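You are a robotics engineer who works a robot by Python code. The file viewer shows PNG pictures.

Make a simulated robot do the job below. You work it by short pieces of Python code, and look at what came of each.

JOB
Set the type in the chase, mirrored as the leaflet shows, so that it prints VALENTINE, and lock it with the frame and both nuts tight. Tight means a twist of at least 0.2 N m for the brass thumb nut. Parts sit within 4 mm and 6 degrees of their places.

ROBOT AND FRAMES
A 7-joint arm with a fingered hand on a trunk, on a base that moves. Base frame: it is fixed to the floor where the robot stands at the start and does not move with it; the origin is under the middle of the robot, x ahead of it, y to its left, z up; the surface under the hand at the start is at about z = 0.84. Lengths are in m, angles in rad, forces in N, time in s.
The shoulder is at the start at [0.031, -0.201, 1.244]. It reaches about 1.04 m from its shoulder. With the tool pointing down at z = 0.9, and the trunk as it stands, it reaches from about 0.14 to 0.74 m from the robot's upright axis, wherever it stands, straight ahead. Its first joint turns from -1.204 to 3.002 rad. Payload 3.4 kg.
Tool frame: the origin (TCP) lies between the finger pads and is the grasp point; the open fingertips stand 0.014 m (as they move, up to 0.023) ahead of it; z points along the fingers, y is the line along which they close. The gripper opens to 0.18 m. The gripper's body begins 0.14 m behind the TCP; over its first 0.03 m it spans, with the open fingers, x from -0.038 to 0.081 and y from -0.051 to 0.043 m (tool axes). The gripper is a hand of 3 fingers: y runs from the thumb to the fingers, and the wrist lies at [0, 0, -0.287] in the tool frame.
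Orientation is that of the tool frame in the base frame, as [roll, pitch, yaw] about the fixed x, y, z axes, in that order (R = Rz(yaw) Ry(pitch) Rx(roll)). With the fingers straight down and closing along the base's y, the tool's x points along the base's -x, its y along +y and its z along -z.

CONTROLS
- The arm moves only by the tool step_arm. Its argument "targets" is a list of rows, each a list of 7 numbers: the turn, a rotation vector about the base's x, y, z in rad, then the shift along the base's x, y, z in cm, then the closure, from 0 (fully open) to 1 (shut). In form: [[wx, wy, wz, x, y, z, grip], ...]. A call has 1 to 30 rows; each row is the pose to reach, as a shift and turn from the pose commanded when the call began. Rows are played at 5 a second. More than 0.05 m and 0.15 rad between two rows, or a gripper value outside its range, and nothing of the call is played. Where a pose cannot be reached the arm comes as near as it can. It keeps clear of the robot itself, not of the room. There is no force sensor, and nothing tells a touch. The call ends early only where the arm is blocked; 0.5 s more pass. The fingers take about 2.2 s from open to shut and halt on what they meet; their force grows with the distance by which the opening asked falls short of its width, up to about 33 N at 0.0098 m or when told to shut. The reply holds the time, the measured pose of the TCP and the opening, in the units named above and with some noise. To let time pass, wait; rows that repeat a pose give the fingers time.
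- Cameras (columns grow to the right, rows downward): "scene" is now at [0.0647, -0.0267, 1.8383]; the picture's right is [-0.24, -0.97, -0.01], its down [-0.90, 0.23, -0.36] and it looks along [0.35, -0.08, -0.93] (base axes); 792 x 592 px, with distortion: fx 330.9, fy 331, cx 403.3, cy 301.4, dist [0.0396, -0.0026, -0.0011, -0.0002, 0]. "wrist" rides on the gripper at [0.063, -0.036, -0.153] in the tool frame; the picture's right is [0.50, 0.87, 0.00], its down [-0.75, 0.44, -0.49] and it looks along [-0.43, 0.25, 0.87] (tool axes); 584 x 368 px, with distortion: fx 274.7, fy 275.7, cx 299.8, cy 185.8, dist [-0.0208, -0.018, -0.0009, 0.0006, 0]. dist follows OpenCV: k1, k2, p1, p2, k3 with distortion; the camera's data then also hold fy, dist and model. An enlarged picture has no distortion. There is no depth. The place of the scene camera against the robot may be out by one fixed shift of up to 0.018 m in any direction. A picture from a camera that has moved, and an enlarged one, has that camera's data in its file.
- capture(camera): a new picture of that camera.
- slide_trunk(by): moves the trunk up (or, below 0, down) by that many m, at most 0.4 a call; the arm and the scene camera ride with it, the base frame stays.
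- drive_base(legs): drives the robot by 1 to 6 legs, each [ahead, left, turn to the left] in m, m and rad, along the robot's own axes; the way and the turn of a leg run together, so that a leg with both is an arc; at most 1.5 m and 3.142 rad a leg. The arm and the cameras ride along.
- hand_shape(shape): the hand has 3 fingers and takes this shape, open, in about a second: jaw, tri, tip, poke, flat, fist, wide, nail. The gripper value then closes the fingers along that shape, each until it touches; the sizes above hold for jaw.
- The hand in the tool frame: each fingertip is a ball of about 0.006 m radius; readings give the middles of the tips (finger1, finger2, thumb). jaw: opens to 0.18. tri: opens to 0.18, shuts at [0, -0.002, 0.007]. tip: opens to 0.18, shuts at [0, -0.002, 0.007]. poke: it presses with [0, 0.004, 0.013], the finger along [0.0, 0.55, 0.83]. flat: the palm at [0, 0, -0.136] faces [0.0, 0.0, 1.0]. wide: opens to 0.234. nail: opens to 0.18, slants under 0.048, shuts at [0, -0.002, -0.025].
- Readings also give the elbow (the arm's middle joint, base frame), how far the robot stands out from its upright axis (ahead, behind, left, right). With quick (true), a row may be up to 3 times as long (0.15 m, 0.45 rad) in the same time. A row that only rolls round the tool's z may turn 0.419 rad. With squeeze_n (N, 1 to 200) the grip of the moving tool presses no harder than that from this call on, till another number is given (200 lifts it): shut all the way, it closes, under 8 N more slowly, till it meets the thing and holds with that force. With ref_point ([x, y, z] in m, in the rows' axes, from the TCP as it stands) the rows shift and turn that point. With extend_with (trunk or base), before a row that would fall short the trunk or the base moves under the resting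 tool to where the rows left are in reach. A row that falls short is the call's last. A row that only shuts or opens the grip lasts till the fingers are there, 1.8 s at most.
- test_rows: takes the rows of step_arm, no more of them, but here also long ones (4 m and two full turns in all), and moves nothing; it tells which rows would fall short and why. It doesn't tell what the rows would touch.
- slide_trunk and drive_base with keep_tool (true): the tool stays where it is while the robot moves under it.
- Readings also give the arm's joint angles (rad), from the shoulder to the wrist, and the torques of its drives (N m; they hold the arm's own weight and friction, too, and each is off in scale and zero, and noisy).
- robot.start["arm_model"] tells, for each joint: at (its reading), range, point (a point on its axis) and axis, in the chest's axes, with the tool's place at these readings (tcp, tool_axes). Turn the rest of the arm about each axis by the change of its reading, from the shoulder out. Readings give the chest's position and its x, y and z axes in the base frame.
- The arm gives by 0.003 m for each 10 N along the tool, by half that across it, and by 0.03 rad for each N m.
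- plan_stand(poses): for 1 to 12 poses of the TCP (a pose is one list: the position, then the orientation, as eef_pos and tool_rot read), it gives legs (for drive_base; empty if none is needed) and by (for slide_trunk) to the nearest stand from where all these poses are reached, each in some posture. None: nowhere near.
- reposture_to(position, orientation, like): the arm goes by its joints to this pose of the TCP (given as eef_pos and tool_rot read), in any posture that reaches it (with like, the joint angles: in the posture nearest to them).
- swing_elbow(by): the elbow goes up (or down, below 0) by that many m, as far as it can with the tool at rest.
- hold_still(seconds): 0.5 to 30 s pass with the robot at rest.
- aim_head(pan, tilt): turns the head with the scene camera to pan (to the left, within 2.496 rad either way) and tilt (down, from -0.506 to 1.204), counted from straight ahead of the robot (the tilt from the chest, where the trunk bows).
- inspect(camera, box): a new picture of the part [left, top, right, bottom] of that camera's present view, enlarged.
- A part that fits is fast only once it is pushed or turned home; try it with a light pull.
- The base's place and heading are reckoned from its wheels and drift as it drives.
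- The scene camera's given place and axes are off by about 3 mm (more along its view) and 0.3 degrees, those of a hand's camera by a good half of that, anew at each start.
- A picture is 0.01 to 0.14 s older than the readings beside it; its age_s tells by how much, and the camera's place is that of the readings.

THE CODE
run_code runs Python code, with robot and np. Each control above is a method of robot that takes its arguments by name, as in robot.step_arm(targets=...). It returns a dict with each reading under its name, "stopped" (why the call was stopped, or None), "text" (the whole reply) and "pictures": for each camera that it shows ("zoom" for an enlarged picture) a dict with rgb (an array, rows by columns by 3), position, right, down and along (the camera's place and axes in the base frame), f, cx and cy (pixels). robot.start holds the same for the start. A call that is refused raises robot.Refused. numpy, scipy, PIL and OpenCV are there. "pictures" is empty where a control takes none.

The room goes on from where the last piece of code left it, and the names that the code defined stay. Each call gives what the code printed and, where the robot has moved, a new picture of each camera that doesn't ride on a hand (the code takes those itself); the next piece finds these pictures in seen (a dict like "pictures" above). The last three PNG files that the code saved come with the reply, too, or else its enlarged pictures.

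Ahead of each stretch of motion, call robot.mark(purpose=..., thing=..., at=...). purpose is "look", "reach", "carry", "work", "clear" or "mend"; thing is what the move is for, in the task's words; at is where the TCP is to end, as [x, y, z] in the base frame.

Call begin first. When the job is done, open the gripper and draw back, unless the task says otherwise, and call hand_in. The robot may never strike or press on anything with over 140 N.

Request:
begin()

```text
The code runs in /workdir/runs/start0.
time_s: 0.0
eef_pos: [0.3653, -0.5277, 1.0531]
tool_rot: [3.14, -0.003, 3.141]
width: 0.1801
shape: jaw
fingertips: [[0.0827, 0.0475, 0.0072], [-0.0822, 0.048, 0.007], [-0.0005, -0.0963, 0.0064]]
joint angles: [1.121, 1.735, -0.848, 2.145, 1.763, -1.735, -1.119]
joint torques: [5.87, 9.3, 9.76, -1.5, -0.65, 0.0, -0.04]
elbow: [0.0008, -0.5849, 1.2801]
trunk travel left (down, up): [-0.351, 0.192]
robot x, y, heading: [0.0011, -0.0014, -0.0]
stands out: [0.457, 0.258, 0.24, 0.666]
chest position: [0.0121, -0.0077, 1.244]
chest axes: [[0.9993, 0.0002, -0.0371], [0.0, 1.0, 0.0062], [0.0371, -0.0062, 0.9993]]
head pan, tilt: [-0.246, 1.201]
at 0 s; pictures: scene
```

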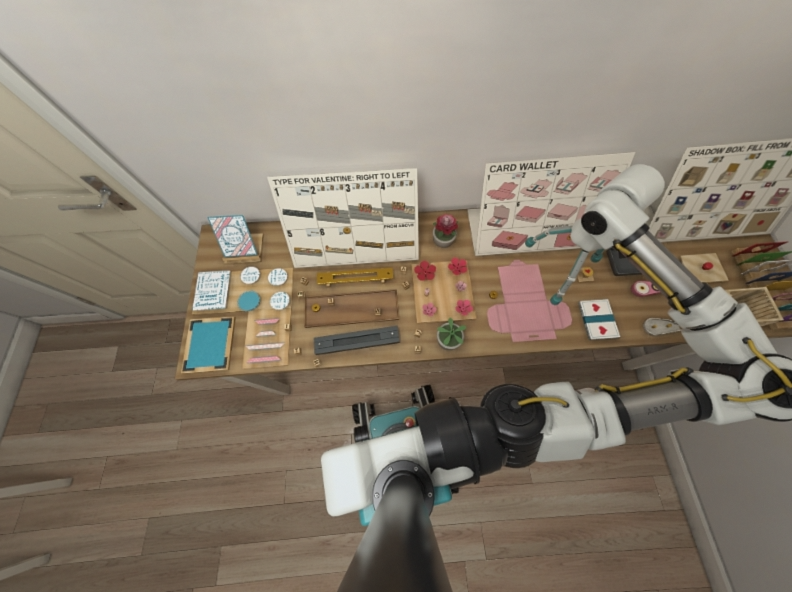

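```python
import numpy as np, cv2
from PIL import Image
def save(img,name):
    Image.fromarray(img).save(name)
print(robot.start.keys())
print(robot.start['arm_model'])
r=robot.inspect(camera='scene',box=[262,160,428,275])
z=r['pictures']['zoom']; print({k:(v if k!='rgb' else v.shape) for k,v in z.items()}); print(r['text'])
save(z['rgb'],'a.png')
r2=robot.inspect(camera='scene',box=[275,255,435,375])
z2=r2['pictures']['zoom'];save(z2['rgb'],'b.png')
```

```text
dict_keys(['stopped', 'text', 'time_s', 'eef_pos', 'tool_rot', 'width', 'shape', 'fingertips', 'joint angles', 'joint torques', 'elbow', 'trunk travel left (down, up)', 'robot x, y, heading', 'stands out', 'chest position', 'chest axes', 'head pan, tilt', 'pictures', 'arm_model'])
{'at': [1.1212, 1.73556, -0.8484, 2.14536, 1.76348, -1.73398, -1.11876], 'range': [[-1.15192, 2.96706], [-0.40143, 2.56563], [-2.56563, 2.56563], [0.03491, 2.51327], [-2.86234, 2.86234], [-2.00713, 2.00713], [-3.00197, 3.00197]], 'point': [[0.0183, -0.1183, 0.0013], [0.0183, -0.1932, 0.0018], [0.0012, -0.307, 0.0107], [-0.0081, -0.5765, 0.0403], [0.1047, -0.5559, 0.0688], [0.3464, -0.5108, 0.1164], [0.3485, -0.5115, 0.0614]], 'axis': [[-0.0002, -1.0, 0.0062], [-0.4334, -0.0055, -0.9012], [-0.148, -0.986, 0.0772], [-0.2626, 0.1145, 0.9581], [0.8808, 0.4338, 0.1896], [0.4369, -0.8991, 0.0274], [0.0368, -0.0126, -0.9992]], 'slides': [False, False, False, False, False, False, False], 'tcp': [0.357, -0.5144, -0.1706], 'tool_axes': [[-0.9993, -0.0009, -0.0368], [-0.0004, 0.9999, -0.0126], [0.0368, -0.0126, -0.9992]]}
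{'position': array([ 0.0647, -0.0267,  1.8383]), 'right': array([-0.2435, -0.9699, -0.0057]), 'down': array([-0.9045,  0.2292, -0.3597]), 'along': array([ 0.3502, -0.0824, -0.933 ]), 'f': 1589.3, 'cx': 673.2, 'cy': 693.1, 'age_s': 0.022, 'rgb': (588, 792, 3)}
4.80 times; it has an f, cx and cy of its own
at 0 s; pictures: a.png, b.png
```

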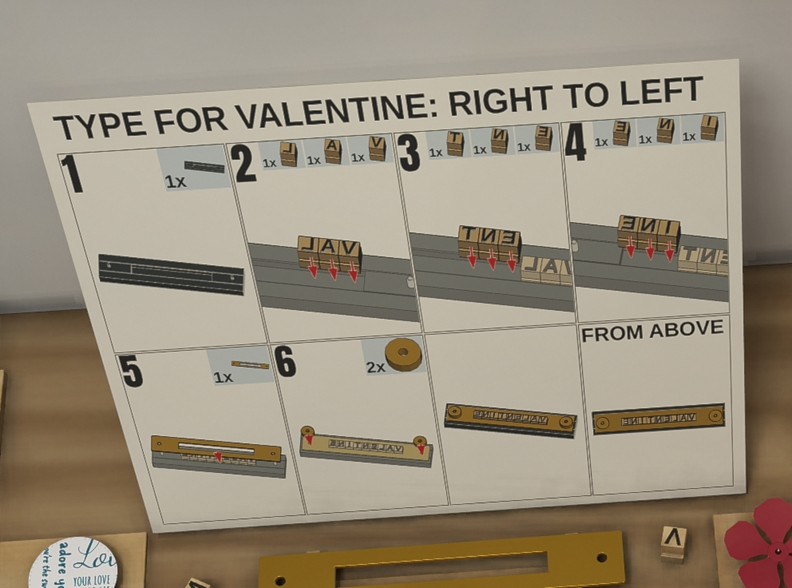

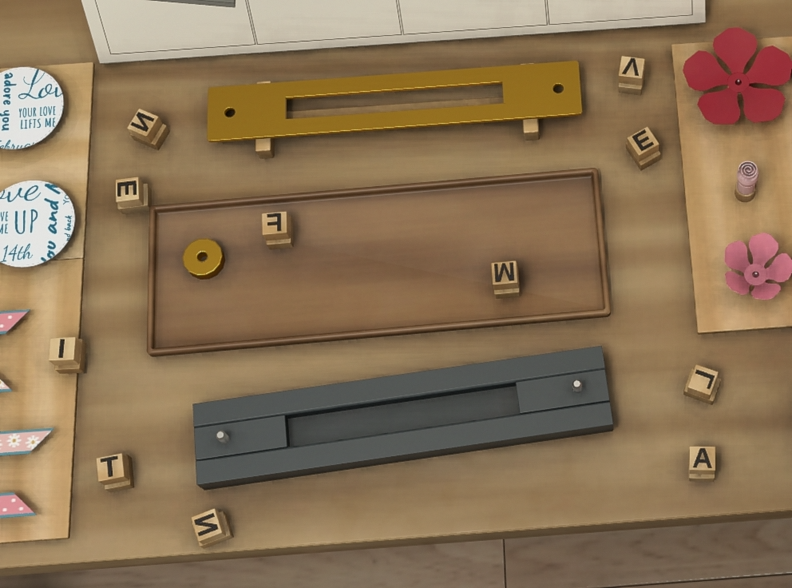

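```python
def zoom(box,name,cam='scene'):
    r=robot.inspect(camera=cam,box=box); z=r['pictures']['zoom']; save(z['rgb'],name); return z
za=zoom([305,178,385,238],'a.png')
zb=zoom([345,175,425,235],'b.png')
zc=zoom([345,218,425,268],'c.png')
```

```text
at 0 s; pictures: a.png, b.png, c.png
```

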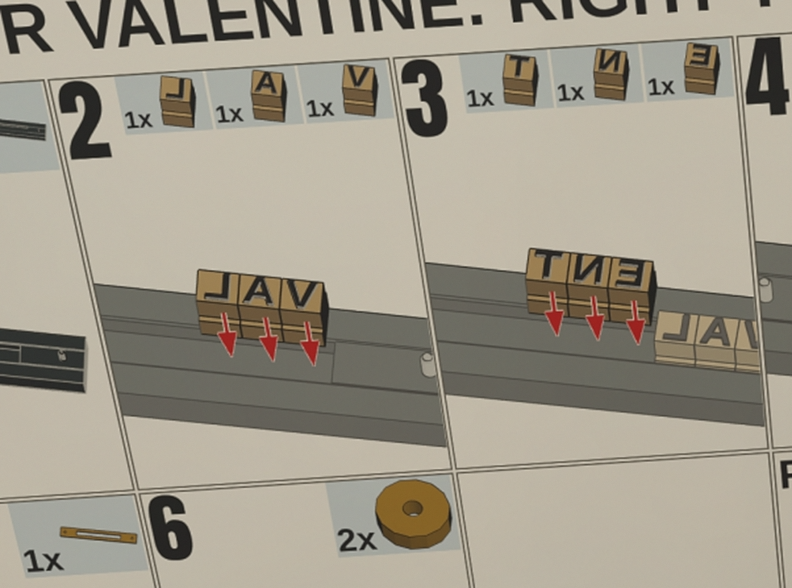

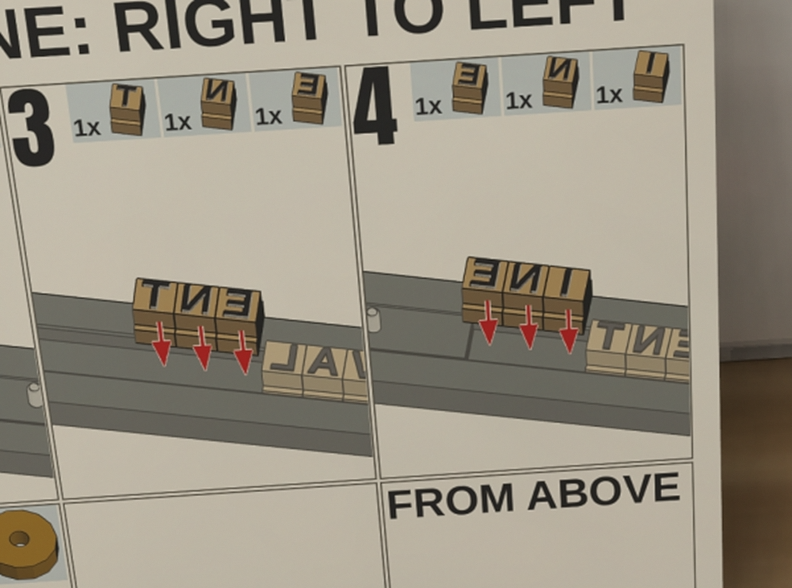

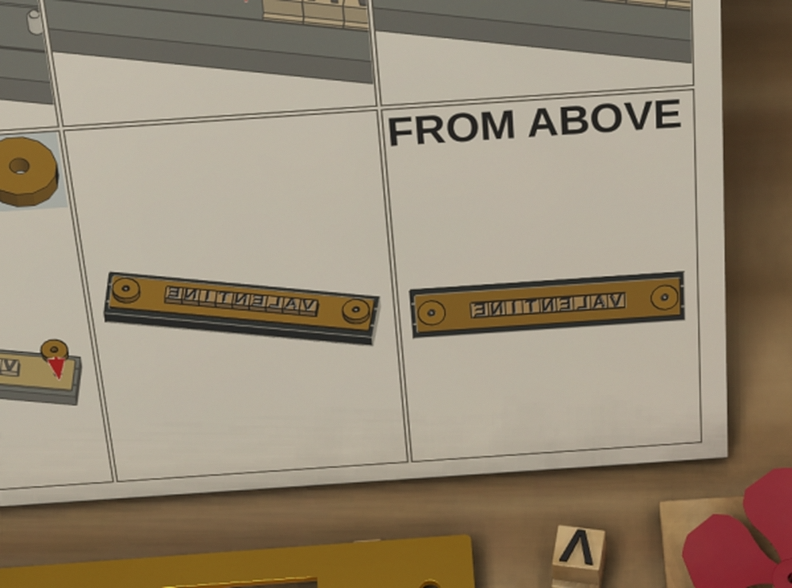

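```python
za=zoom([285,222,365,272],'a.png')
zb=zoom([275,268,355,328],'b.png')
zc=zoom([275,315,355,375],'c.png')
```

```text
at 0 s; pictures: a.png, b.png, c.png
```

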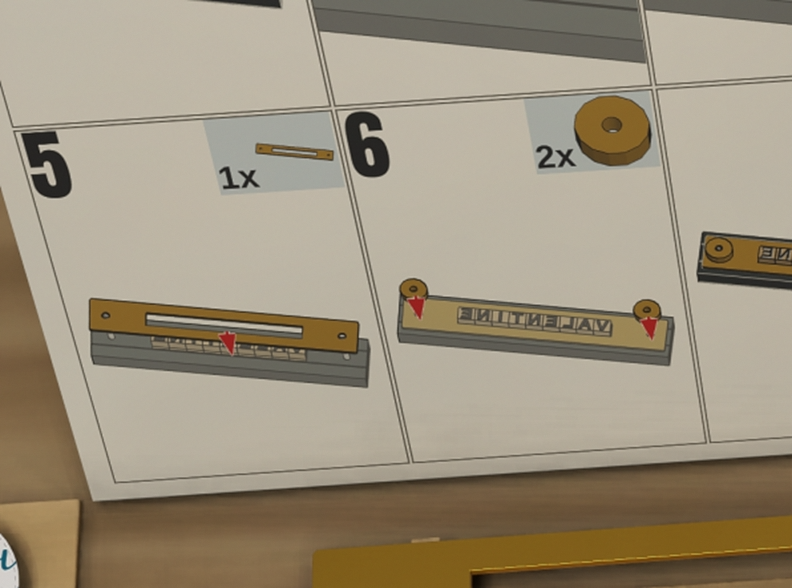

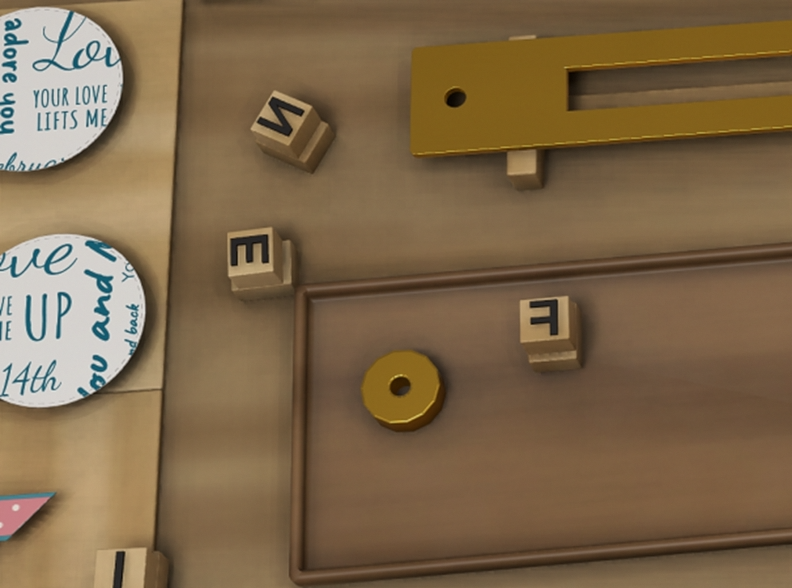

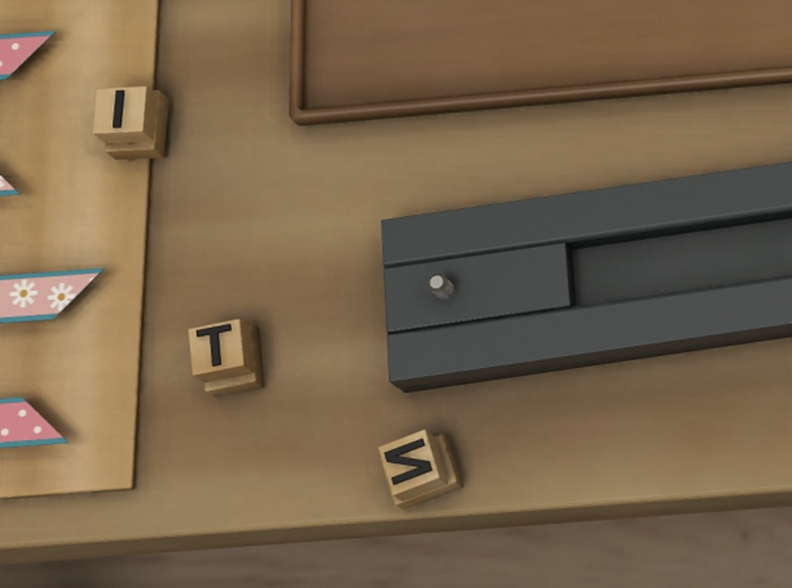

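```python
zd=zoom([355,255,435,315],'a.png')
ze=zoom([355,310,435,370],'b.png')
zf=zoom([450,262,530,322],'c.png')
```

```text
at 0 s; pictures: a.png, b.png, c.png
```

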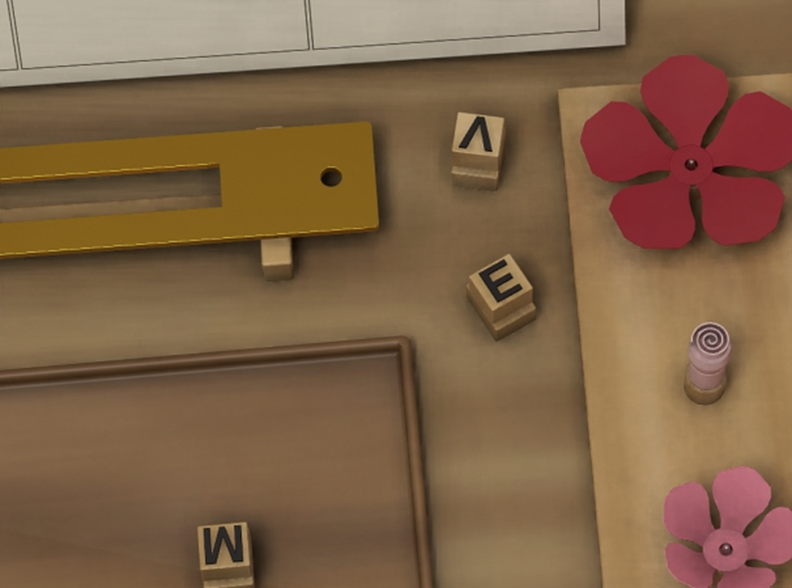

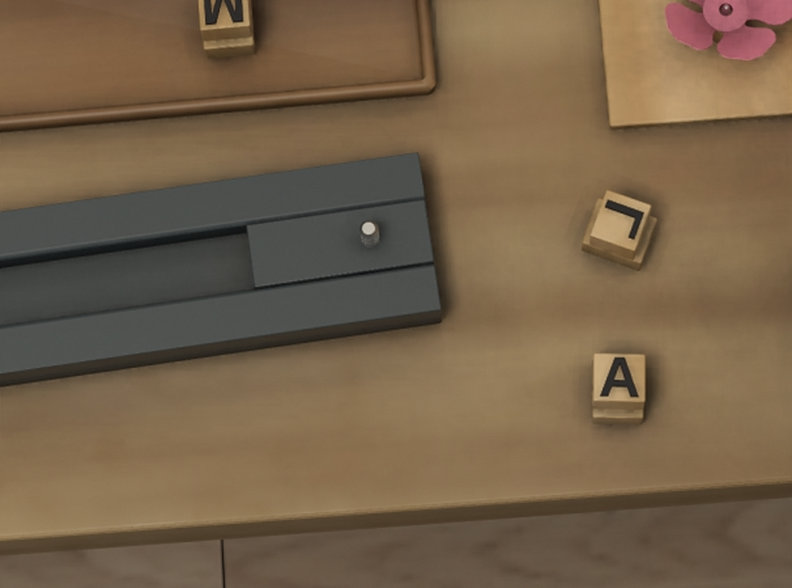

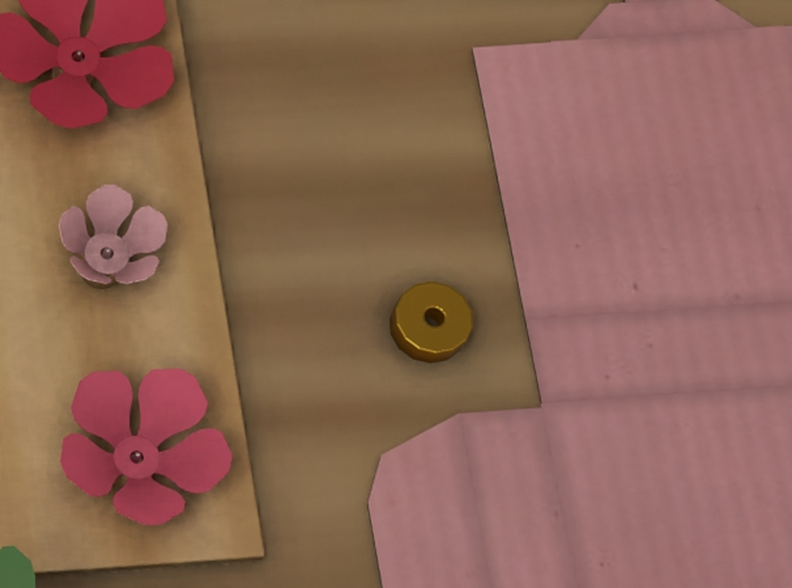

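```python
def ray(p,u,v):
    if 'dist' in p and p.get('dist') is not None:
        K=np.array([[p['f'],0,p['cx']],[0,p.get('fy',p['f']),p['cy']],[0,0,1]])
        xy=cv2.undistortPoints(np.array([[[u,v]]],float),K,np.array(p['dist'],float))[0,0]
    else:
        xy=[(u-p['cx'])/p['f'],(v-p['cy'])/p['f']]
    d=np.array(p['right'])*xy[0]+np.array(p['down'])*xy[1]+np.array(p['along'])
    return np.array(p['position'],float),d/np.linalg.norm(d)
def bp(p,u,v,z):
    o,d=ray(p,u,v); return o+d*(z-o[2])/d[2]
def proj(p,X):
    X=np.atleast_2d(np.array(X,float))-np.array(p['position'])
    c=np.stack([X@np.array(p['right']),X@np.array(p['down']),X@np.array(p['along'])],1)
    if 'dist' in p and p.get('dist') is not None:
        K=np.array([[p['f'],0,p['cx']],[0,p.get('fy',p['f']),p['cy']],[0,0,1]])
        return cv2.projectPoints(c,np.zeros(3),np.zeros(3),K,np.array(p['dist'],float))[0][:,0]
    return np.stack([c[:,0]/c[:,2]*p['f']+p['cx'],c[:,1]/c[:,2]*p['f']+p['cy']],1)
np.set_printoptions(precision=4,suppress=True,linewidth=150)
S0=dict(zb=zb,zc=zc,zd=zd,ze=ze,zf=zf,z2=z2)
def P(n,p,pts,z):
    X=np.array([bp(p,u,v,z) for u,v in pts]); print(n,'mean',X.mean(0)); 
    if len(X)>1:
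        for i in range(len(X)):
            d=X[(i+1)%len(X)]-X[i]; print('   ',X[i],'len %.4f ang %.1f'%(np.linalg.norm(d),np.degrees(np.arctan2(d[1],d[0]))))
    return X
zt=0.84
P('V',zd,[(458,113),(505,115),(501,155),(453,152)],zt+.025)
P('E1',zd,[(468,274),(509,254),(531,289),(491,310)],zt+.025)
P('L',ze,[(606,191),(651,204),(636,249),(590,234)],zt+.025)
P('A',ze,[(594,354),(645,354),(645,401),(593,401)],zt+.025)
P('N1',zb,[(274,90),(313,107),(288,146),(250,128)],zt+.025)
P('E2',zb,[(227,230),(270,227),(273,272),(228,276)],zt+.025)
P('I',zc,[(96,88),(147,86),(144,131),(93,133)],zt+.025)
P('T',zc,[(188,329),(240,319),(245,366),(192,376)],zt+.025)
P('N2',zc,[(378,445),(425,429),(440,477),(393,494)],zt+.025)
a=P('pinL',zc,[(436,282)],zt+.035); b=P('pinR',ze,[(368,229)],zt+.035); print(np.linalg.norm(a-b), np.degrees(np.arctan2(*(a-b)[0,[1,0]])))
a=P('holeL',zb,[(455,97)],zt+.015); b=P('holeR',zd,[(331,177)],zt+.015); print(np.linalg.norm(a-b), np.degrees(np.arctan2(*(a-b)[0,[1,0]])))
P('slot',z2,[(286,415),(516,381),(520,412),(287,447)],zt+.015)
P('chase',z2,[(193,404),(602,346),(613,425),(197,484)],zt+.015)
P('frame',z2,[(208,87),(579,60),(582,113),(208,141)],zt+.015)
P('fslot',z2,[(287,98),(502,82),(503,102),(287,118)],zt+.015)
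P('nut1',zb,[(400,385)],zt+.015);P('nut2',zf,[(434,316)],zt+.015)
P('nut1 d',zb,[(362,387),(439,385)],zt+.015)
P('table edge',z2,[(0,566),(792,511)],zt)
P('leaflet foot',z2,[(100,63),(705,22)],zt)
```

```text
V mean [ 0.5412 -0.1413  0.865 ]
    [ 0.5504 -0.1363  0.865 ] len 0.0158 ang -107.0
    [ 0.5458 -0.1514  0.865 ] len 0.0149 ang 160.6
    [ 0.5317 -0.1464  0.865 ] len 0.0160 ang 71.8
    [ 0.5367 -0.1312  0.865 ] len 0.0146 ang -20.5
E1 mean [ 0.487  -0.1346  0.865 ]
    [ 0.4923 -0.1252  0.865 ] len 0.0153 ang -76.1
    [ 0.4959 -0.14    0.865 ] len 0.0145 ang -164.5
    [ 0.482  -0.1439  0.865 ] len 0.0151 ang 105.6
    [ 0.4779 -0.1294  0.865 ] len 0.0149 ang 16.2
L mean [ 0.321  -0.1312  0.865 ]
    [ 0.331  -0.1291  0.865 ] len 0.0145 ang -120.9
    [ 0.3235 -0.1416  0.865 ] len 0.0152 ang 147.1
    [ 0.3107 -0.1333  0.865 ] len 0.0149 ang 57.1
    [ 0.3189 -0.1208  0.865 ] len 0.0147 ang -34.5
A mean [ 0.2731 -0.1179  0.865 ]
    [ 0.282  -0.1123  0.865 ] len 0.0156 ang -104.2
    [ 0.2782 -0.1274  0.865 ] len 0.0145 ang 164.8
    [ 0.2641 -0.1236  0.865 ] len 0.0158 ang 75.8
    [ 0.268  -0.1083  0.865 ] len 0.0146 ang -16.0
N1 mean [0.5811 0.182  0.865 ]
    [0.5918 0.1829 0.865 ] len 0.0150 ang -128.7
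    [0.5824 0.1712 0.865 ] len 0.0156 ang 140.3
    [0.5704 0.1812 0.865 ] len 0.0148 ang 49.7
    [0.5799 0.1925 0.865 ] len 0.0152 ang -39.0
E2 mean [0.5362 0.1986 0.865 ]
    [0.5454 0.2047 0.865 ] len 0.0140 ang -99.9
    [0.543  0.1909 0.865 ] len 0.0161 ang 175.6
    [0.527  0.1922 0.865 ] len 0.0145 ang 81.3
    [0.5292 0.2065 0.865 ] len 0.0163 ang -6.4
I mean [0.4385 0.2524 0.865 ]
    [0.4474 0.2589 0.865 ] len 0.0159 ang -101.8
    [0.4441 0.2432 0.865 ] len 0.0147 ang 169.3
    [0.4297 0.246  0.865 ] len 0.0159 ang 78.2
    [0.4329 0.2615 0.865 ] len 0.0147 ang -10.4
T mean [0.3558 0.2331 0.865 ]
    [0.3636 0.2407 0.865 ] len 0.0158 ang -92.9
    [0.3628 0.2249 0.865 ] len 0.0149 ang 178.2
    [0.348  0.2254 0.865 ] len 0.0160 ang 86.9
    [0.3489 0.2414 0.865 ] len 0.0148 ang -2.6
N2 mean [0.3071 0.1814 0.865 ]
    [0.3142 0.1897 0.865 ] len 0.0145 ang -84.7
    [0.3155 0.1753 0.865 ] len 0.0156 ang -172.1
    [0.3001 0.1731 0.865 ] len 0.0145 ang 96.3
    [0.2985 0.1876 0.865 ] len 0.0159 ang 7.9
pinL mean [0.3566 0.1631 0.875 ]
pinR mean [ 0.3345 -0.0542  0.875 ]
0.21840448522610828 84.18399372494457
holeL mean [0.5797 0.1266 0.855 ]
holeR mean [ 0.5426 -0.0903  0.855 ]
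0.22006791346402818 80.29572784965558
slot mean [0.348  0.0545 0.855 ]
    [0.3649 0.1251 0.855 ] len 0.1443 ang -95.5
    [ 0.3512 -0.0185  0.855 ] len 0.0202 ang 174.5
    [ 0.3311 -0.0165  0.855 ] len 0.1451 ang 84.6
    [0.3447 0.128  0.855 ] len 0.0204 ang -8.0
chase mean [0.3476 0.0547 0.855 ]
    [0.3861 0.1803 0.855 ] len 0.2578 ang -95.8
    [ 0.3602 -0.0762  0.855 ] len 0.0516 ang 173.9
    [ 0.3089 -0.0707  0.855 ] len 0.2575 ang 84.1
    [0.3354 0.1854 0.855 ] len 0.0510 ang -5.8
frame mean [0.5611 0.0177 0.855 ]
    [0.6016 0.1377 0.855 ] len 0.2502 ang -99.6
    [ 0.5598 -0.1089  0.855 ] len 0.0396 ang 169.5
    [ 0.5209 -0.1017  0.855 ] len 0.2489 ang 80.5
    [0.5621 0.1438 0.855 ] len 0.0399 ang -8.7
fslot mean [0.5611 0.0176 0.855 ]
    [0.5804 0.0876 0.855 ] len 0.1444 ang -99.5
    [ 0.5565 -0.0549  0.855 ] len 0.0149 ang 170.1
    [ 0.5418 -0.0523  0.855 ] len 0.1444 ang 80.4
    [0.5658 0.0901 0.855 ] len 0.0148 ang -9.7
nut1 mean [0.4824 0.16   0.855 ]
nut2 mean [ 0.3865 -0.3999  0.855 ]
nut1 d mean [0.482  0.1599 0.855 ]
    [0.4848 0.172  0.855 ] len 0.0248 ang -102.6
    [0.4793 0.1478 0.855 ] len 0.0248 ang 77.4
table edge mean [0.2757 0.0739 0.84  ]
    [0.3187 0.3132 0.84  ] len 0.4863 ang -100.2
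    [ 0.2328 -0.1655  0.84  ] len 0.4863 ang 79.8
leaflet foot mean [0.6103 0.004  0.84  ]
    [0.6463 0.2095 0.84  ] len 0.4174 ang -99.9
    [ 0.5744 -0.2016  0.84  ] len 0.4174 ang 80.1
at 0 s; pictures: none, as the robot has not moved
```

```python
r=robot.capture(camera='wrist'); w0=r['pictures']['wrist']; save(w0['rgb'],'a.png'); print({k:(v if k!='rgb' else v.shape) for k,v in w0.items()})
zh=zoom([505,170,685,320],'b.png')
print(r['text'])
```

```text
{'position': array([ 0.3012, -0.5648,  1.2068]), 'right': array([-0.4993,  0.8665,  0.0011]), 'down': array([0.7556, 0.4347, 0.4901]), 'along': array([ 0.4241,  0.2455, -0.8717]), 'f': 274.7, 'cx': 299.8, 'cy': 185.8, 'fy': 275.7, 'dist': array([-0.0208, -0.018 , -0.0009,  0.0006,  0.    ]), 'model': 'radial', 'age_s': 0.042, 'rgb': (368, 584, 3)}
taken
at 0 s; pictures: a.png, b.png
```

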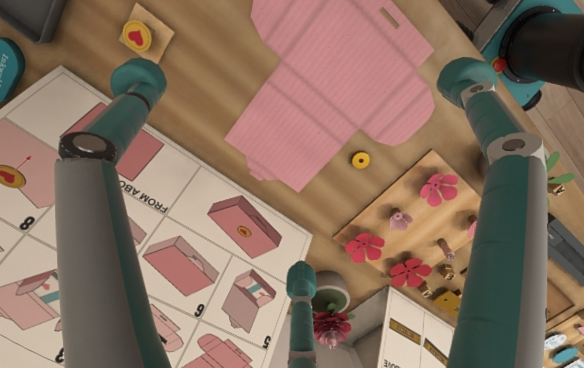

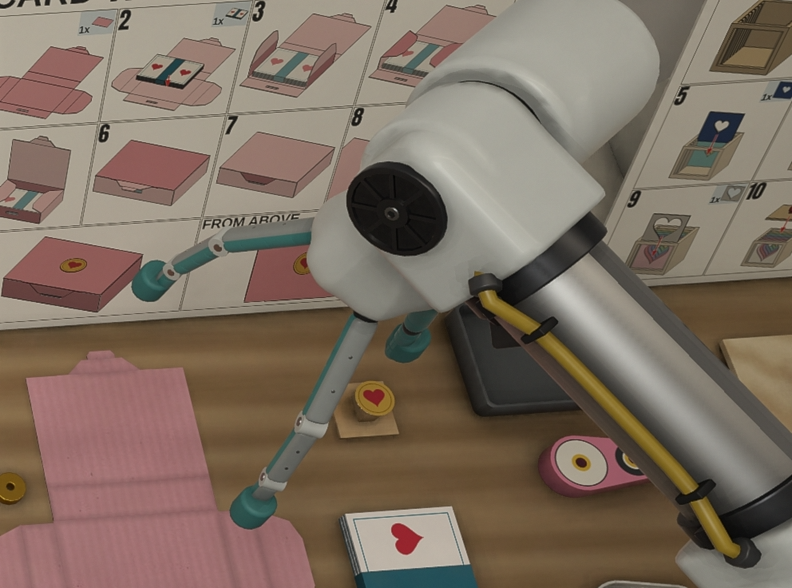

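```python
from scipy.spatial.transform import Rotation as Rot
def Rm(rpy): return Rot.from_euler('xyz',rpy).as_matrix()
st=r
def tipsW(st):
    return np.array(st['eef_pos'])+np.array(st['fingertips'])@Rm(st['tool_rot']).T
print(r.keys())
st=robot.start
T=tipsW(st); print(T); print(proj(w0,T)); print(proj(zh,T))
def draw(p,X,name,rad=0.006,col=(255,0,0)):
    im=p['rgb'].copy()
    for x in np.atleast_2d(X):
        u,v=proj(p,x)[0]; d=(x-p['position'])@p['along']
        if abs(u)<5000 and abs(v)<5000: cv2.circle(im,(int(round(u)),int(round(v))),max(1,int(p['f']*rad/d)),col,1)
    save(im,name)
za=zoom([410,35,540,165],'a.png','wrist'); draw(za,T,'a.png')
zb_=zoom([260,245,350,335],'b.png','wrist'); draw(zb_,T,'b.png')
zc_=zoom([515,215,615,315],'c.png'); draw(zc_,T,'c.png')
```

```text
dict_keys(['stopped', 'text', 'taken', 'pictures'])
[[ 0.2826 -0.4801  1.0462]
 [ 0.4475 -0.4797  1.0459]
 [ 0.3657 -0.624   1.0465]]
[[446.4549  85.8877]
 [300.4029 270.4026]
 [151.0322  86.5875]]
[[254.0067 489.3525]
 [157.4569 276.7557]
 [401.4931 331.792 ]]
at 0 s; pictures: a.png, b.png, c.png
```

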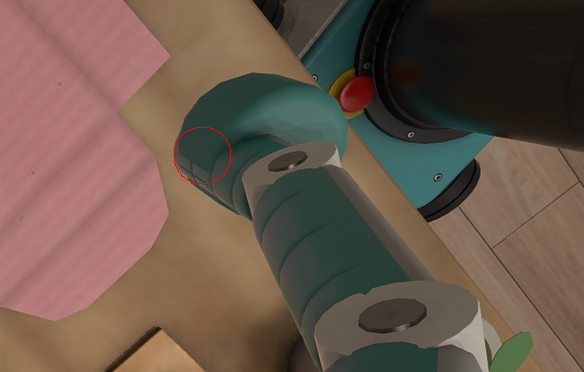

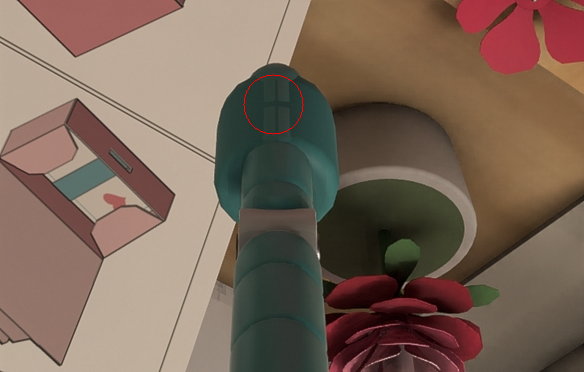

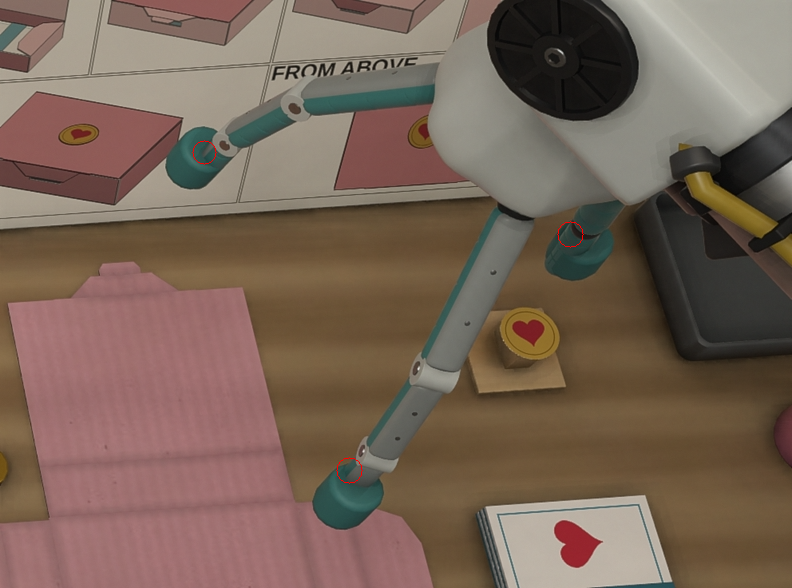

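```python
wa=zoom([312,130,409,191],'a.png','wrist')
wb=zoom([390,250,487,311],'b.png','wrist')
wc=zoom([500,180,584,300],'c.png','wrist')
# leaflet geometry
for z in [1.05,1.08,1.1,1.12,1.14]:
    pass
zl=zoom([262,160,428,275],'d0.png')
for z in [1.05,1.08,1.1,1.12,1.14]:
    a=bp(zl,27,103,z);b=bp(zl,738,59,z);print(z,a,b,np.linalg.norm(a-b))
a=bp(zl,154,533,.84);b=bp(zl,746,493,.84);print(a,b,np.linalg.norm(a-b))
save(wa['rgb'],'a.png');save(wb['rgb'],'b.png');save(wc['rgb'],'c.png')
```

```text
1.05 [0.841  0.1976 1.05  ] [ 0.7646 -0.2397  1.05  ] 0.44398390357713363
1.08 [0.8115 0.1891 1.08  ] [ 0.738  -0.2316  1.08  ] 0.4270873957662571
1.1 [0.7918 0.1834 1.1   ] [ 0.7202 -0.2262  1.1   ] 0.41582305722567264
1.12 [0.7721 0.1777 1.12  ] [ 0.7024 -0.2208  1.12  ] 0.4045587186850883
1.14 [0.7524 0.172  1.14  ] [ 0.6847 -0.2154  1.14  ] 0.393294380144504
[0.6457 0.2091 0.84  ] [ 0.5739 -0.2017  0.84  ] 0.41704628378680775
at 0 s; pictures: a.png, b.png, c.png
```

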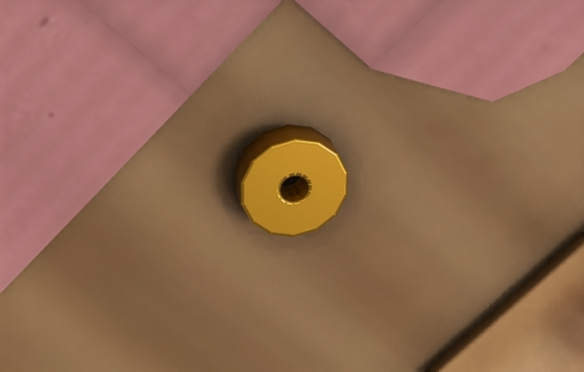

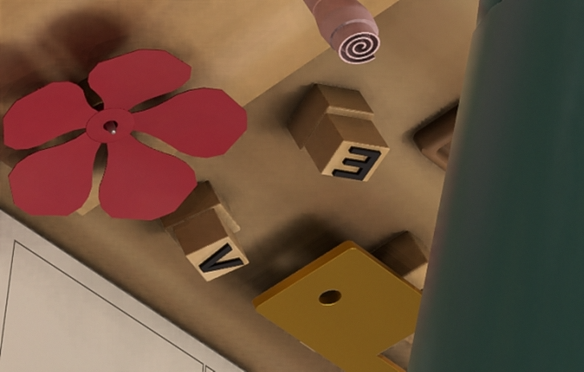

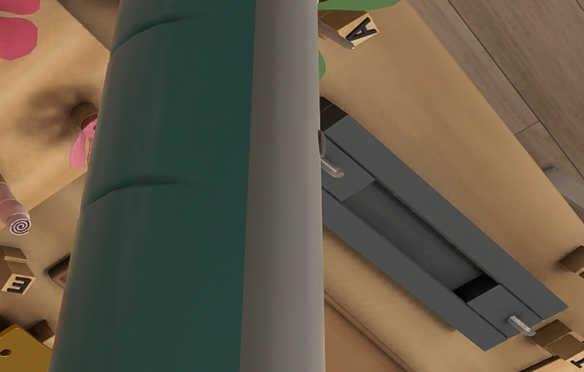

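```python
def crop(p,box,name,s=4,grid=True):
    x0,y0,x1,y1=box
    im=cv2.resize(p['rgb'][y0:y1,x0:x1],None,fx=s,fy=s,interpolation=cv2.INTER_CUBIC)
    im=np.ascontiguousarray(im)
    if grid:
        step=10 if (x1-x0)<200 else 20
        for x in range((x0//step+1)*step,x1,step):
            X=int((x-x0+.5)*s-.5); cv2.line(im,(X,0),(X,6),(0,255,255),1)
            if x%(2*step)==0: cv2.putText(im,str(x),(X-12,18),0,0.4,(0,255,255),1)
        for y in range((y0//step+1)*step,y1,step):
            Y=int((y-y0+.5)*s-.5); cv2.line(im,(0,Y),(6,Y),(0,255,255),1)
            if y%(2*step)==0: cv2.putText(im,str(y),(8,Y+4),0,0.4,(0,255,255),1)
    save(im,name)
def tri(obs):
    A=np.zeros((3,3));b=np.zeros(3);rs=[]
    for p,u,v in obs:
        o,d=ray(p,u,v);M=np.eye(3)-np.outer(d,d);A+=M;b+=M@o;rs.append((o,M))
    X=np.linalg.solve(A,b); return X,[M@(X-o) for o,M in rs]
print('nut2',tri([(wa,294,188),(zf,434,316)]))
print('holeR',tri([(wb,330,297),(zd,331,177)]))
print('V',tri([(wb,221,260),(zd,479,134)]))
print('E1',tri([(wb,355,163),(zd,500,282)]))
print('pinL',tri([(wc,531,332),(zc,436,282)]))
print('pinR',tri([(wc,339,173),(ze,368,229)]))
print('A',tri([(wc,358,30),(ze,619,377)]))
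crop(wb,(270,60,410,200),'a.png',6)
crop(wc,(430,260,584,360),'b.png',6)
```

```text
nut2 (array([ 0.3952, -0.4057,  0.8401]), [array([-0.0035, -0.0003, -0.001 ]), array([0.0035, 0.0003, 0.001 ])])
holeR (array([ 0.548 , -0.0911,  0.8529]), [array([-0.0035,  0.0006, -0.0018]), array([ 0.0035, -0.0006,  0.0018])])
V (array([ 0.5482, -0.1427,  0.8589]), [array([-0.0034,  0.0006, -0.0017]), array([ 0.0034, -0.0006,  0.0017])])
E1 (array([ 0.4947, -0.1361,  0.8575]), [array([-0.0038,  0.0004, -0.0017]), array([ 0.0038, -0.0004,  0.0017])])
pinL (array([0.362 , 0.1652, 0.8656]), [array([-0.0023, -0.0001, -0.0007]), array([0.0023, 0.0001, 0.0007])])
pinR (array([ 0.3404, -0.0543,  0.8641]), [array([-0.0027, -0.0003, -0.0008]), array([0.0027, 0.0003, 0.0008])])
A (array([ 0.2777, -0.1183,  0.8559]), [array([-0.0024, -0.0005, -0.0005]), array([0.0024, 0.0005, 0.0005])])
at 0 s; pictures: a.png, b.png
```

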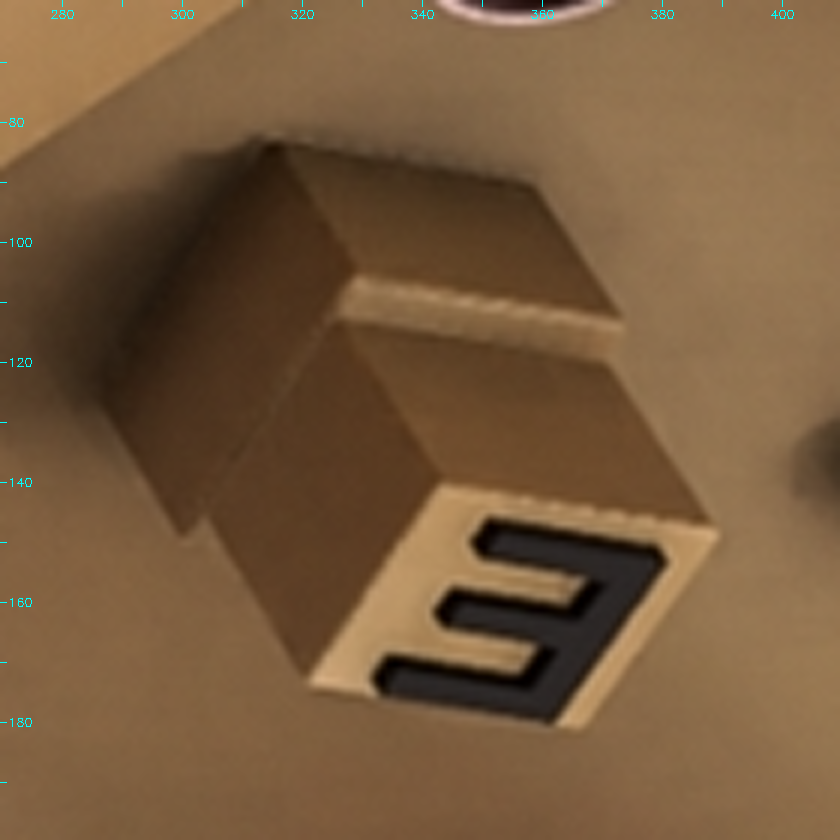

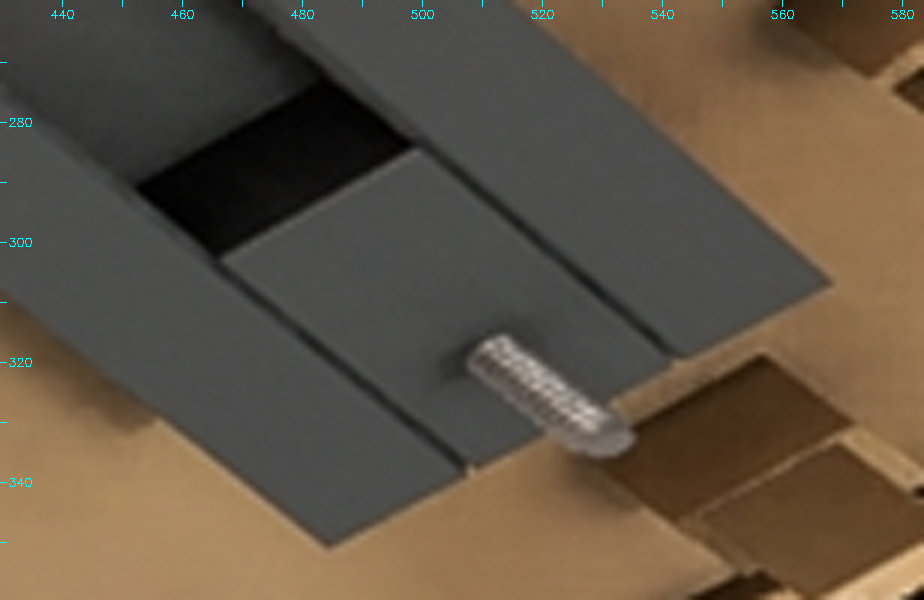

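```python
def vheight(p,top,bot,ztop):
    X=bp(p,*top,ztop); o,d=ray(p,*bot)
    t=((X[:2]-o[:2])@d[:2])/(d[:2]@d[:2]); Y=o+t*d
    return ztop-Y[2], np.linalg.norm(Y[:2]-X[:2]),X
zt=0.857
print('head',vheight(wb,(343.5,140.3),(325,112.5),zt))
print('foot',vheight(wb,(329,105.3),(316,83),zt-0.014))
P('E top',wb,[(343.5,140.3),(389.5,147.8),(366.5,181),(320.5,174)],zt)
P('E foot',wb,[(329,105.3),(374,113.5)],zt-.014)
P('E foot',wb,[(329,105.3),(300,149.5)],zt-.014)
print('stud',vheight(wc,(531,332.5),(511.5,318),0.865))
print('slot depth',vheight(wc,(466,302.5),(452,291),0.85),vheight(wc,(499,284),(484,272.5),0.85))
print('nut',vheight(wa,(303,140),(298,125),0.841))
print('frame', vheight(wb,(352,247),(349,240),0.85))

AM=robot.start['arm_model']
def rotm(a,t): return Rot.from_rotvec(np.array(a)/np.linalg.norm(a)*t).as_matrix()
def fk(q,st=None,full=False):
    st=st or robot.start
    R=np.eye(3);t=np.zeros(3);pts=[]
    for i in range(7):
        Ri=rotm(AM['axis'][i],q[i]-AM['at'][i]);p=np.array(AM['point'][i])
        pts.append(R@p+t)
        t=R@(p-Ri@p)+t;R=R@Ri
    C=np.array(st['chest axes']).T;c=np.array(st['chest position'])
    pos=c+C@(R@np.array(AM['tcp'])+t);Rt=C@R@np.array(AM['tool_axes']).T
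    if full: return pos,Rt,c+np.array(pts)@C.T
    return pos,Rt
print(fk(robot.start['joint angles']))
```

```text
head (np.float64(0.0115660568007111), np.float64(0.00032637811694743096), array([ 0.4943, -0.1442,  0.857 ]))
foot (np.float64(0.009419325807821233), np.float64(0.00024570635978699674), array([ 0.493 , -0.1427,  0.843 ]))
E top mean [ 0.4991 -0.1345  0.857 ]
    [ 0.4943 -0.1442  0.857 ] len 0.0155 ang 107.8
    [ 0.4896 -0.1294  0.857 ] len 0.0150 ang 18.0
    [ 0.5038 -0.1248  0.857 ] len 0.0156 ang -71.7
    [ 0.5088 -0.1396  0.857 ] len 0.0151 ang -162.5
E foot mean [ 0.4907 -0.1351  0.843 ]
    [ 0.493  -0.1427  0.843 ] len 0.0157 ang 106.6
    [ 0.4885 -0.1276  0.843 ] len 0.0157 ang -73.4
E foot mean [ 0.5025 -0.1396  0.843 ]
    [ 0.493  -0.1427  0.843 ] len 0.0201 ang 17.9
    [ 0.5121 -0.1365  0.843 ] len 0.0201 ang -162.1
stud (np.float64(0.011540747695596543), np.float64(0.0005082859105634124), array([0.3648, 0.1686, 0.865 ]))
slot depth (np.float64(0.009371081845851448), np.float64(2.2015071112717516e-05), array([0.3721, 0.136 , 0.85  ])) (np.float64(0.009493778630804361), np.float64(6.053327631332551e-05), array([0.3517, 0.1377, 0.85  ]))
nut (np.float64(0.008745964806460949), np.float64(0.0005844166399829192), array([ 0.3875, -0.4109,  0.841 ]))
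frame (np.float64(0.002668834949811738), np.float64(0.00029583106251818077), array([ 0.533 , -0.0972,  0.85  ]))
(array([ 0.3625, -0.5211,  1.0571]), array([[-1.    , -0.0012, -0.0008],
       [-0.0012,  1.    , -0.007 ],
       [ 0.0008, -0.007 , -0.9999]]))
at 0 s; pictures: none, as the robot has not moved
```

```python
from scipy.optimize import least_squares
obs=[('nut2',(wa,294,188),(zf,434,316),0.0085),('V',(wb,221,260),(zd,479,134),0.022),('E1',(wb,355,163),(zd,500,282),0.022),('A',(wc,358,30),(ze,619,377),0.022),
('pinL',(wc,531,332.5),(zc,436,282),None),('pinR',(wc,339,173),(ze,368,229),None),('holeR',(wb,330,297),(zd,331,177),'f')]
def shifted(p,s):
    q=dict(p);q['position']=np.array(p['position'])+s;return q
def res(x):
    r=[]
    for n,a,b,h in obs:
        z=x[3]+(x[4] if h is None else x[5] if h=='f' else h)
        r+=list((bp(*a,z)-bp(shifted(b[0],x[:3]),b[1],b[2],z))[:2])
    return np.r_[np.array(r)*1000,x[:3]*100]
s=least_squares(res,[0,0,0,.84,.025,.015]);print(s.x,s.fun)
SH=s.x[:3];ZT=s.x[3]
def bps(p,u,v,z): return bp(shifted(p,SH),u,v,z)
pieces={'V':(zd,[(458,113),(505,115),(501,155),(453,152)],160.5),'A':(ze,[(594,354),(645,354),(645,401),(593,401)],-15),
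'L':(ze,[(606,191),(651,204),(636,249),(590,234)],57),'E1':(zd,[(468,274),(509,254),(531,289),(491,310)],195.3),
'N1':(zb,[(274,90),(313,107),(288,146),(250,128)],50.5),'E2':(zb,[(227,230),(270,227),(273,272),(228,276)],82),
'I':(zc,[(96,88),(147,86),(144,131),(93,133)],-11),'T':(zc,[(188,329),(240,319),(245,366),(192,376)],-2.5),'N2':(zc,[(378,445),(425,429),(440,477),(393,494)],96.7)}
PC={}
for n,(p,pts,up) in pieces.items():
    PC[n]=(np.mean([bps(p,u,v,ZT+.021) for u,v in pts],0),up);print(n,PC[n])
pinL=bps(zc,436,282,ZT+s.x[4]);pinR=bps(ze,368,229,ZT+s.x[4]);print(pinL,pinR,np.linalg.norm(pinL-pinR))

def Rdown(psi): return Rm([np.pi,0,np.radians(psi)])
def ik_path(q,poses):
    q=np.array(q,float);lo,hi=np.array(AM['range']).T
    for pos,R in poses:
        for it in range(30):
            p0,R0=fk(q);e=np.r_[pos-p0,Rot.from_matrix(R@R0.T).as_rotvec()*0.3]
            if np.linalg.norm(e)<1e-4:break
            J=np.zeros((6,7))
            for i in range(7):
                d=q.copy();d[i]+=1e-5;p1,R1=fk(d);J[:,i]=np.r_[p1-p0,Rot.from_matrix(R1@R0.T).as_rotvec()*0.3]/1e-5
            W=np.diag([1,1,1,1,1,1,5.])
            dq=W@np.linalg.lstsq(J@W,e,rcond=1e-3)[0];q+=dq*min(1,0.2/np.abs(dq).max())
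    return q
q0=robot.start['joint angles'];p0=np.array(robot.start['eef_pos'])
for n,X in list((k,v[0]) for k,v in PC.items())+[('pinL',pinL),('pinR',pinR)]:
    q=ik_path(q0,[(p0+(X-p0)*t,Rdown(180)) for t in np.linspace(0,1,15)])
    print(n,q,'yaw range %.0f..%.0f'%(180-np.degrees(3-q[6]),180+np.degrees(3+q[6])),'elbow',fk(q,full=True)[2][3])
```

```text
[ 0.0055 -0.0051  0.0051  0.8405  0.0284  0.017 ] [ 0.9171  0.3554 -0.0542  1.6293  0.9265  0.0609  0.1006 -1.8806 -1.4564  0.1473 -0.468  -0.3488  0.0898 -0.0143  0.554  -0.5079  0.5106]
V (array([ 0.5509, -0.1474,  0.8615]), 160.5)
A (array([ 0.2804, -0.1238,  0.8615]), -15)
L (array([ 0.3288, -0.1372,  0.8615]), 57)
E1 (array([ 0.4963, -0.1407,  0.8615]), 195.3)
N1 (array([0.5912, 0.1787, 0.8615]), 50.5)
E2 (array([0.5459, 0.1955, 0.8615]), 82)
I (array([0.4473, 0.2498, 0.8615]), -11)
T (array([0.3639, 0.2303, 0.8615]), -2.5)
N2 (array([0.3148, 0.1782, 0.8615]), 96.7)
[0.3655 0.1602 0.8689] [ 0.3431 -0.0596  0.8689] 0.22095307564936217
V [ 1.0779  0.6837 -1.1608  1.9197  1.2073 -1.7543 -0.4528] yaw range -18..326 elbow [ 0.3105 -0.4212  1.0951]
A [ 0.8769  0.8916 -1.3156  2.7236  1.0789 -1.8289  0.1368] yaw range 16..360 elbow [ 0.234  -0.4808  1.0727]
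L [ 0.9128  0.917  -1.2527  2.6079  1.1426 -1.7842  0.0061] yaw range 8..352 elbow [ 0.2354 -0.4878  1.0865]
E1 [ 1.0382  0.7495 -1.1737  2.1083  1.212  -1.7631 -0.3297] yaw range -11..333 elbow [ 0.2915 -0.4414  1.0918]
N1 [ 1.2481 -0.113  -1.3256  1.2057  1.1334 -1.6948 -0.3242] yaw range -10..333 elbow [ 0.3879 -0.1266  1.1182]
E2 [ 1.2192 -0.0957 -1.3493  1.362   1.1348 -1.7269 -0.1913] yaw range -3..341 elbow [ 0.385  -0.133   1.1068]
I [ 1.1787 -0.165  -1.4177  1.5424  1.1341 -1.7663  0.06  ] yaw range 12..355 elbow [ 0.3731 -0.1065  1.093 ]
T [ 1.1264 -0.1029 -1.4658  1.8319  1.1358 -1.8275  0.2814] yaw range 24..368 elbow [ 0.3686 -0.1297  1.0716]
N2 [ 1.0823  0.0127 -1.4879  2.0891  1.1348 -1.8804  0.4142] yaw range 32..376 elbow [ 0.3652 -0.1738  1.0534]
pinL [ 1.1133  0.0709 -1.4298  2.031   1.1592 -1.8659  0.2918] yaw range 25..369 elbow [ 0.3726 -0.1965  1.065 ]
pinR [ 0.9891  0.6629 -1.3015  2.5066  1.1707 -1.8674  0.146 ] yaw range 16..360 elbow [ 0.2982 -0.4134  1.0642]
at 0 s; pictures: none, as the robot has not moved
```

```python
def rpy(R): return list(Rot.from_matrix(R).as_euler('xyz'))
poses=[list(np.r_[X[:2],0.862])+rpy(Rdown(200)) for X in [v[0] for v in PC.values()]+[pinL,pinR,np.array([.395,-.405,0])]]
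print(robot.plan_stand(poses=poses)['text'])
def rows_to(way,p0,R0,g):
    return [list(Rot.from_matrix(R@R0.T).as_rotvec())+list((np.array(p)-p0)*100)+[g] for p,R in way]
R0=Rm(robot.start['tool_rot'])
for n,psi in [('A',225),('L',297),('N2',156),('I',229),('N1',290),('E2',321),('E1',76),('V',100)]:
    X=PC[n][0]
    t=robot.test_rows(targets=rows_to([(X+[0,0,.1],Rdown(psi)),(X,Rdown(psi))],p0,R0,0.8));print(n,t['text'])
```

```text
legs: [[0.0, 0.15, 0.0]]
by: 0.0
A would fall short: row 1, 2 (row 1: joint 4 at its end (1 is at the shoulder); short by 0.267 m and 0.489 rad; another posture of the arm reaches the last pose; with extend_with the robot looks for a place from which the rows are in reach)
fingertips at the last pose, as now bent (base frame): [[0.186, -0.147, 0.856], [0.303, -0.03, 0.856], [0.346, -0.19, 0.856]]
L would fall short: row 1, 2 (row 1: joint 2, 4 at its end (1 is at the shoulder); short by 0.203 m and 1.012 rad; another posture of the arm reaches the last pose; with extend_with the robot looks for a place from which the rows are in reach)
fingertips at the last pose, as now bent (base frame): [[0.322, -0.232, 0.856], [0.246, -0.084, 0.856], [0.412, -0.092, 0.856]]
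N2 would fall short: row 1, 2 (row 1: joint 2, 4 at its end (1 is at the shoulder); short by 0.5 m and 0.297 rad; another posture of the arm reaches the last pose; with extend_with the robot looks for a place from which the rows are in reach)
fingertips at the last pose, as now bent (base frame): [[0.256, 0.257, 0.856], [0.408, 0.19, 0.856], [0.274, 0.092, 0.856]]
I every row is in reach
fingertips at the last pose, as now bent (base frame): [[0.355, 0.22, 0.856], [0.463, 0.345, 0.856], [0.518, 0.188, 0.856]]
N1 every row is in reach
fingertips at the last pose, as now bent (base frame): [[0.572, 0.086, 0.856], [0.515, 0.241, 0.856], [0.679, 0.213, 0.856]]
E2 every row is in reach
fingertips at the last pose, as now bent (base frame): [[0.578, 0.107, 0.856], [0.449, 0.212, 0.856], [0.604, 0.271, 0.856]]
E1 every row is in reach
fingertips at the last pose, as now bent (base frame): [[0.561, -0.07, 0.856], [0.521, -0.232, 0.856], [0.401, -0.116, 0.856]]
V every row is in reach
fingertips at the last pose, as now bent (base frame): [[0.581, -0.056, 0.856], [0.611, -0.219, 0.856], [0.454, -0.163, 0.856]]
at 0 s; pictures: scene
```

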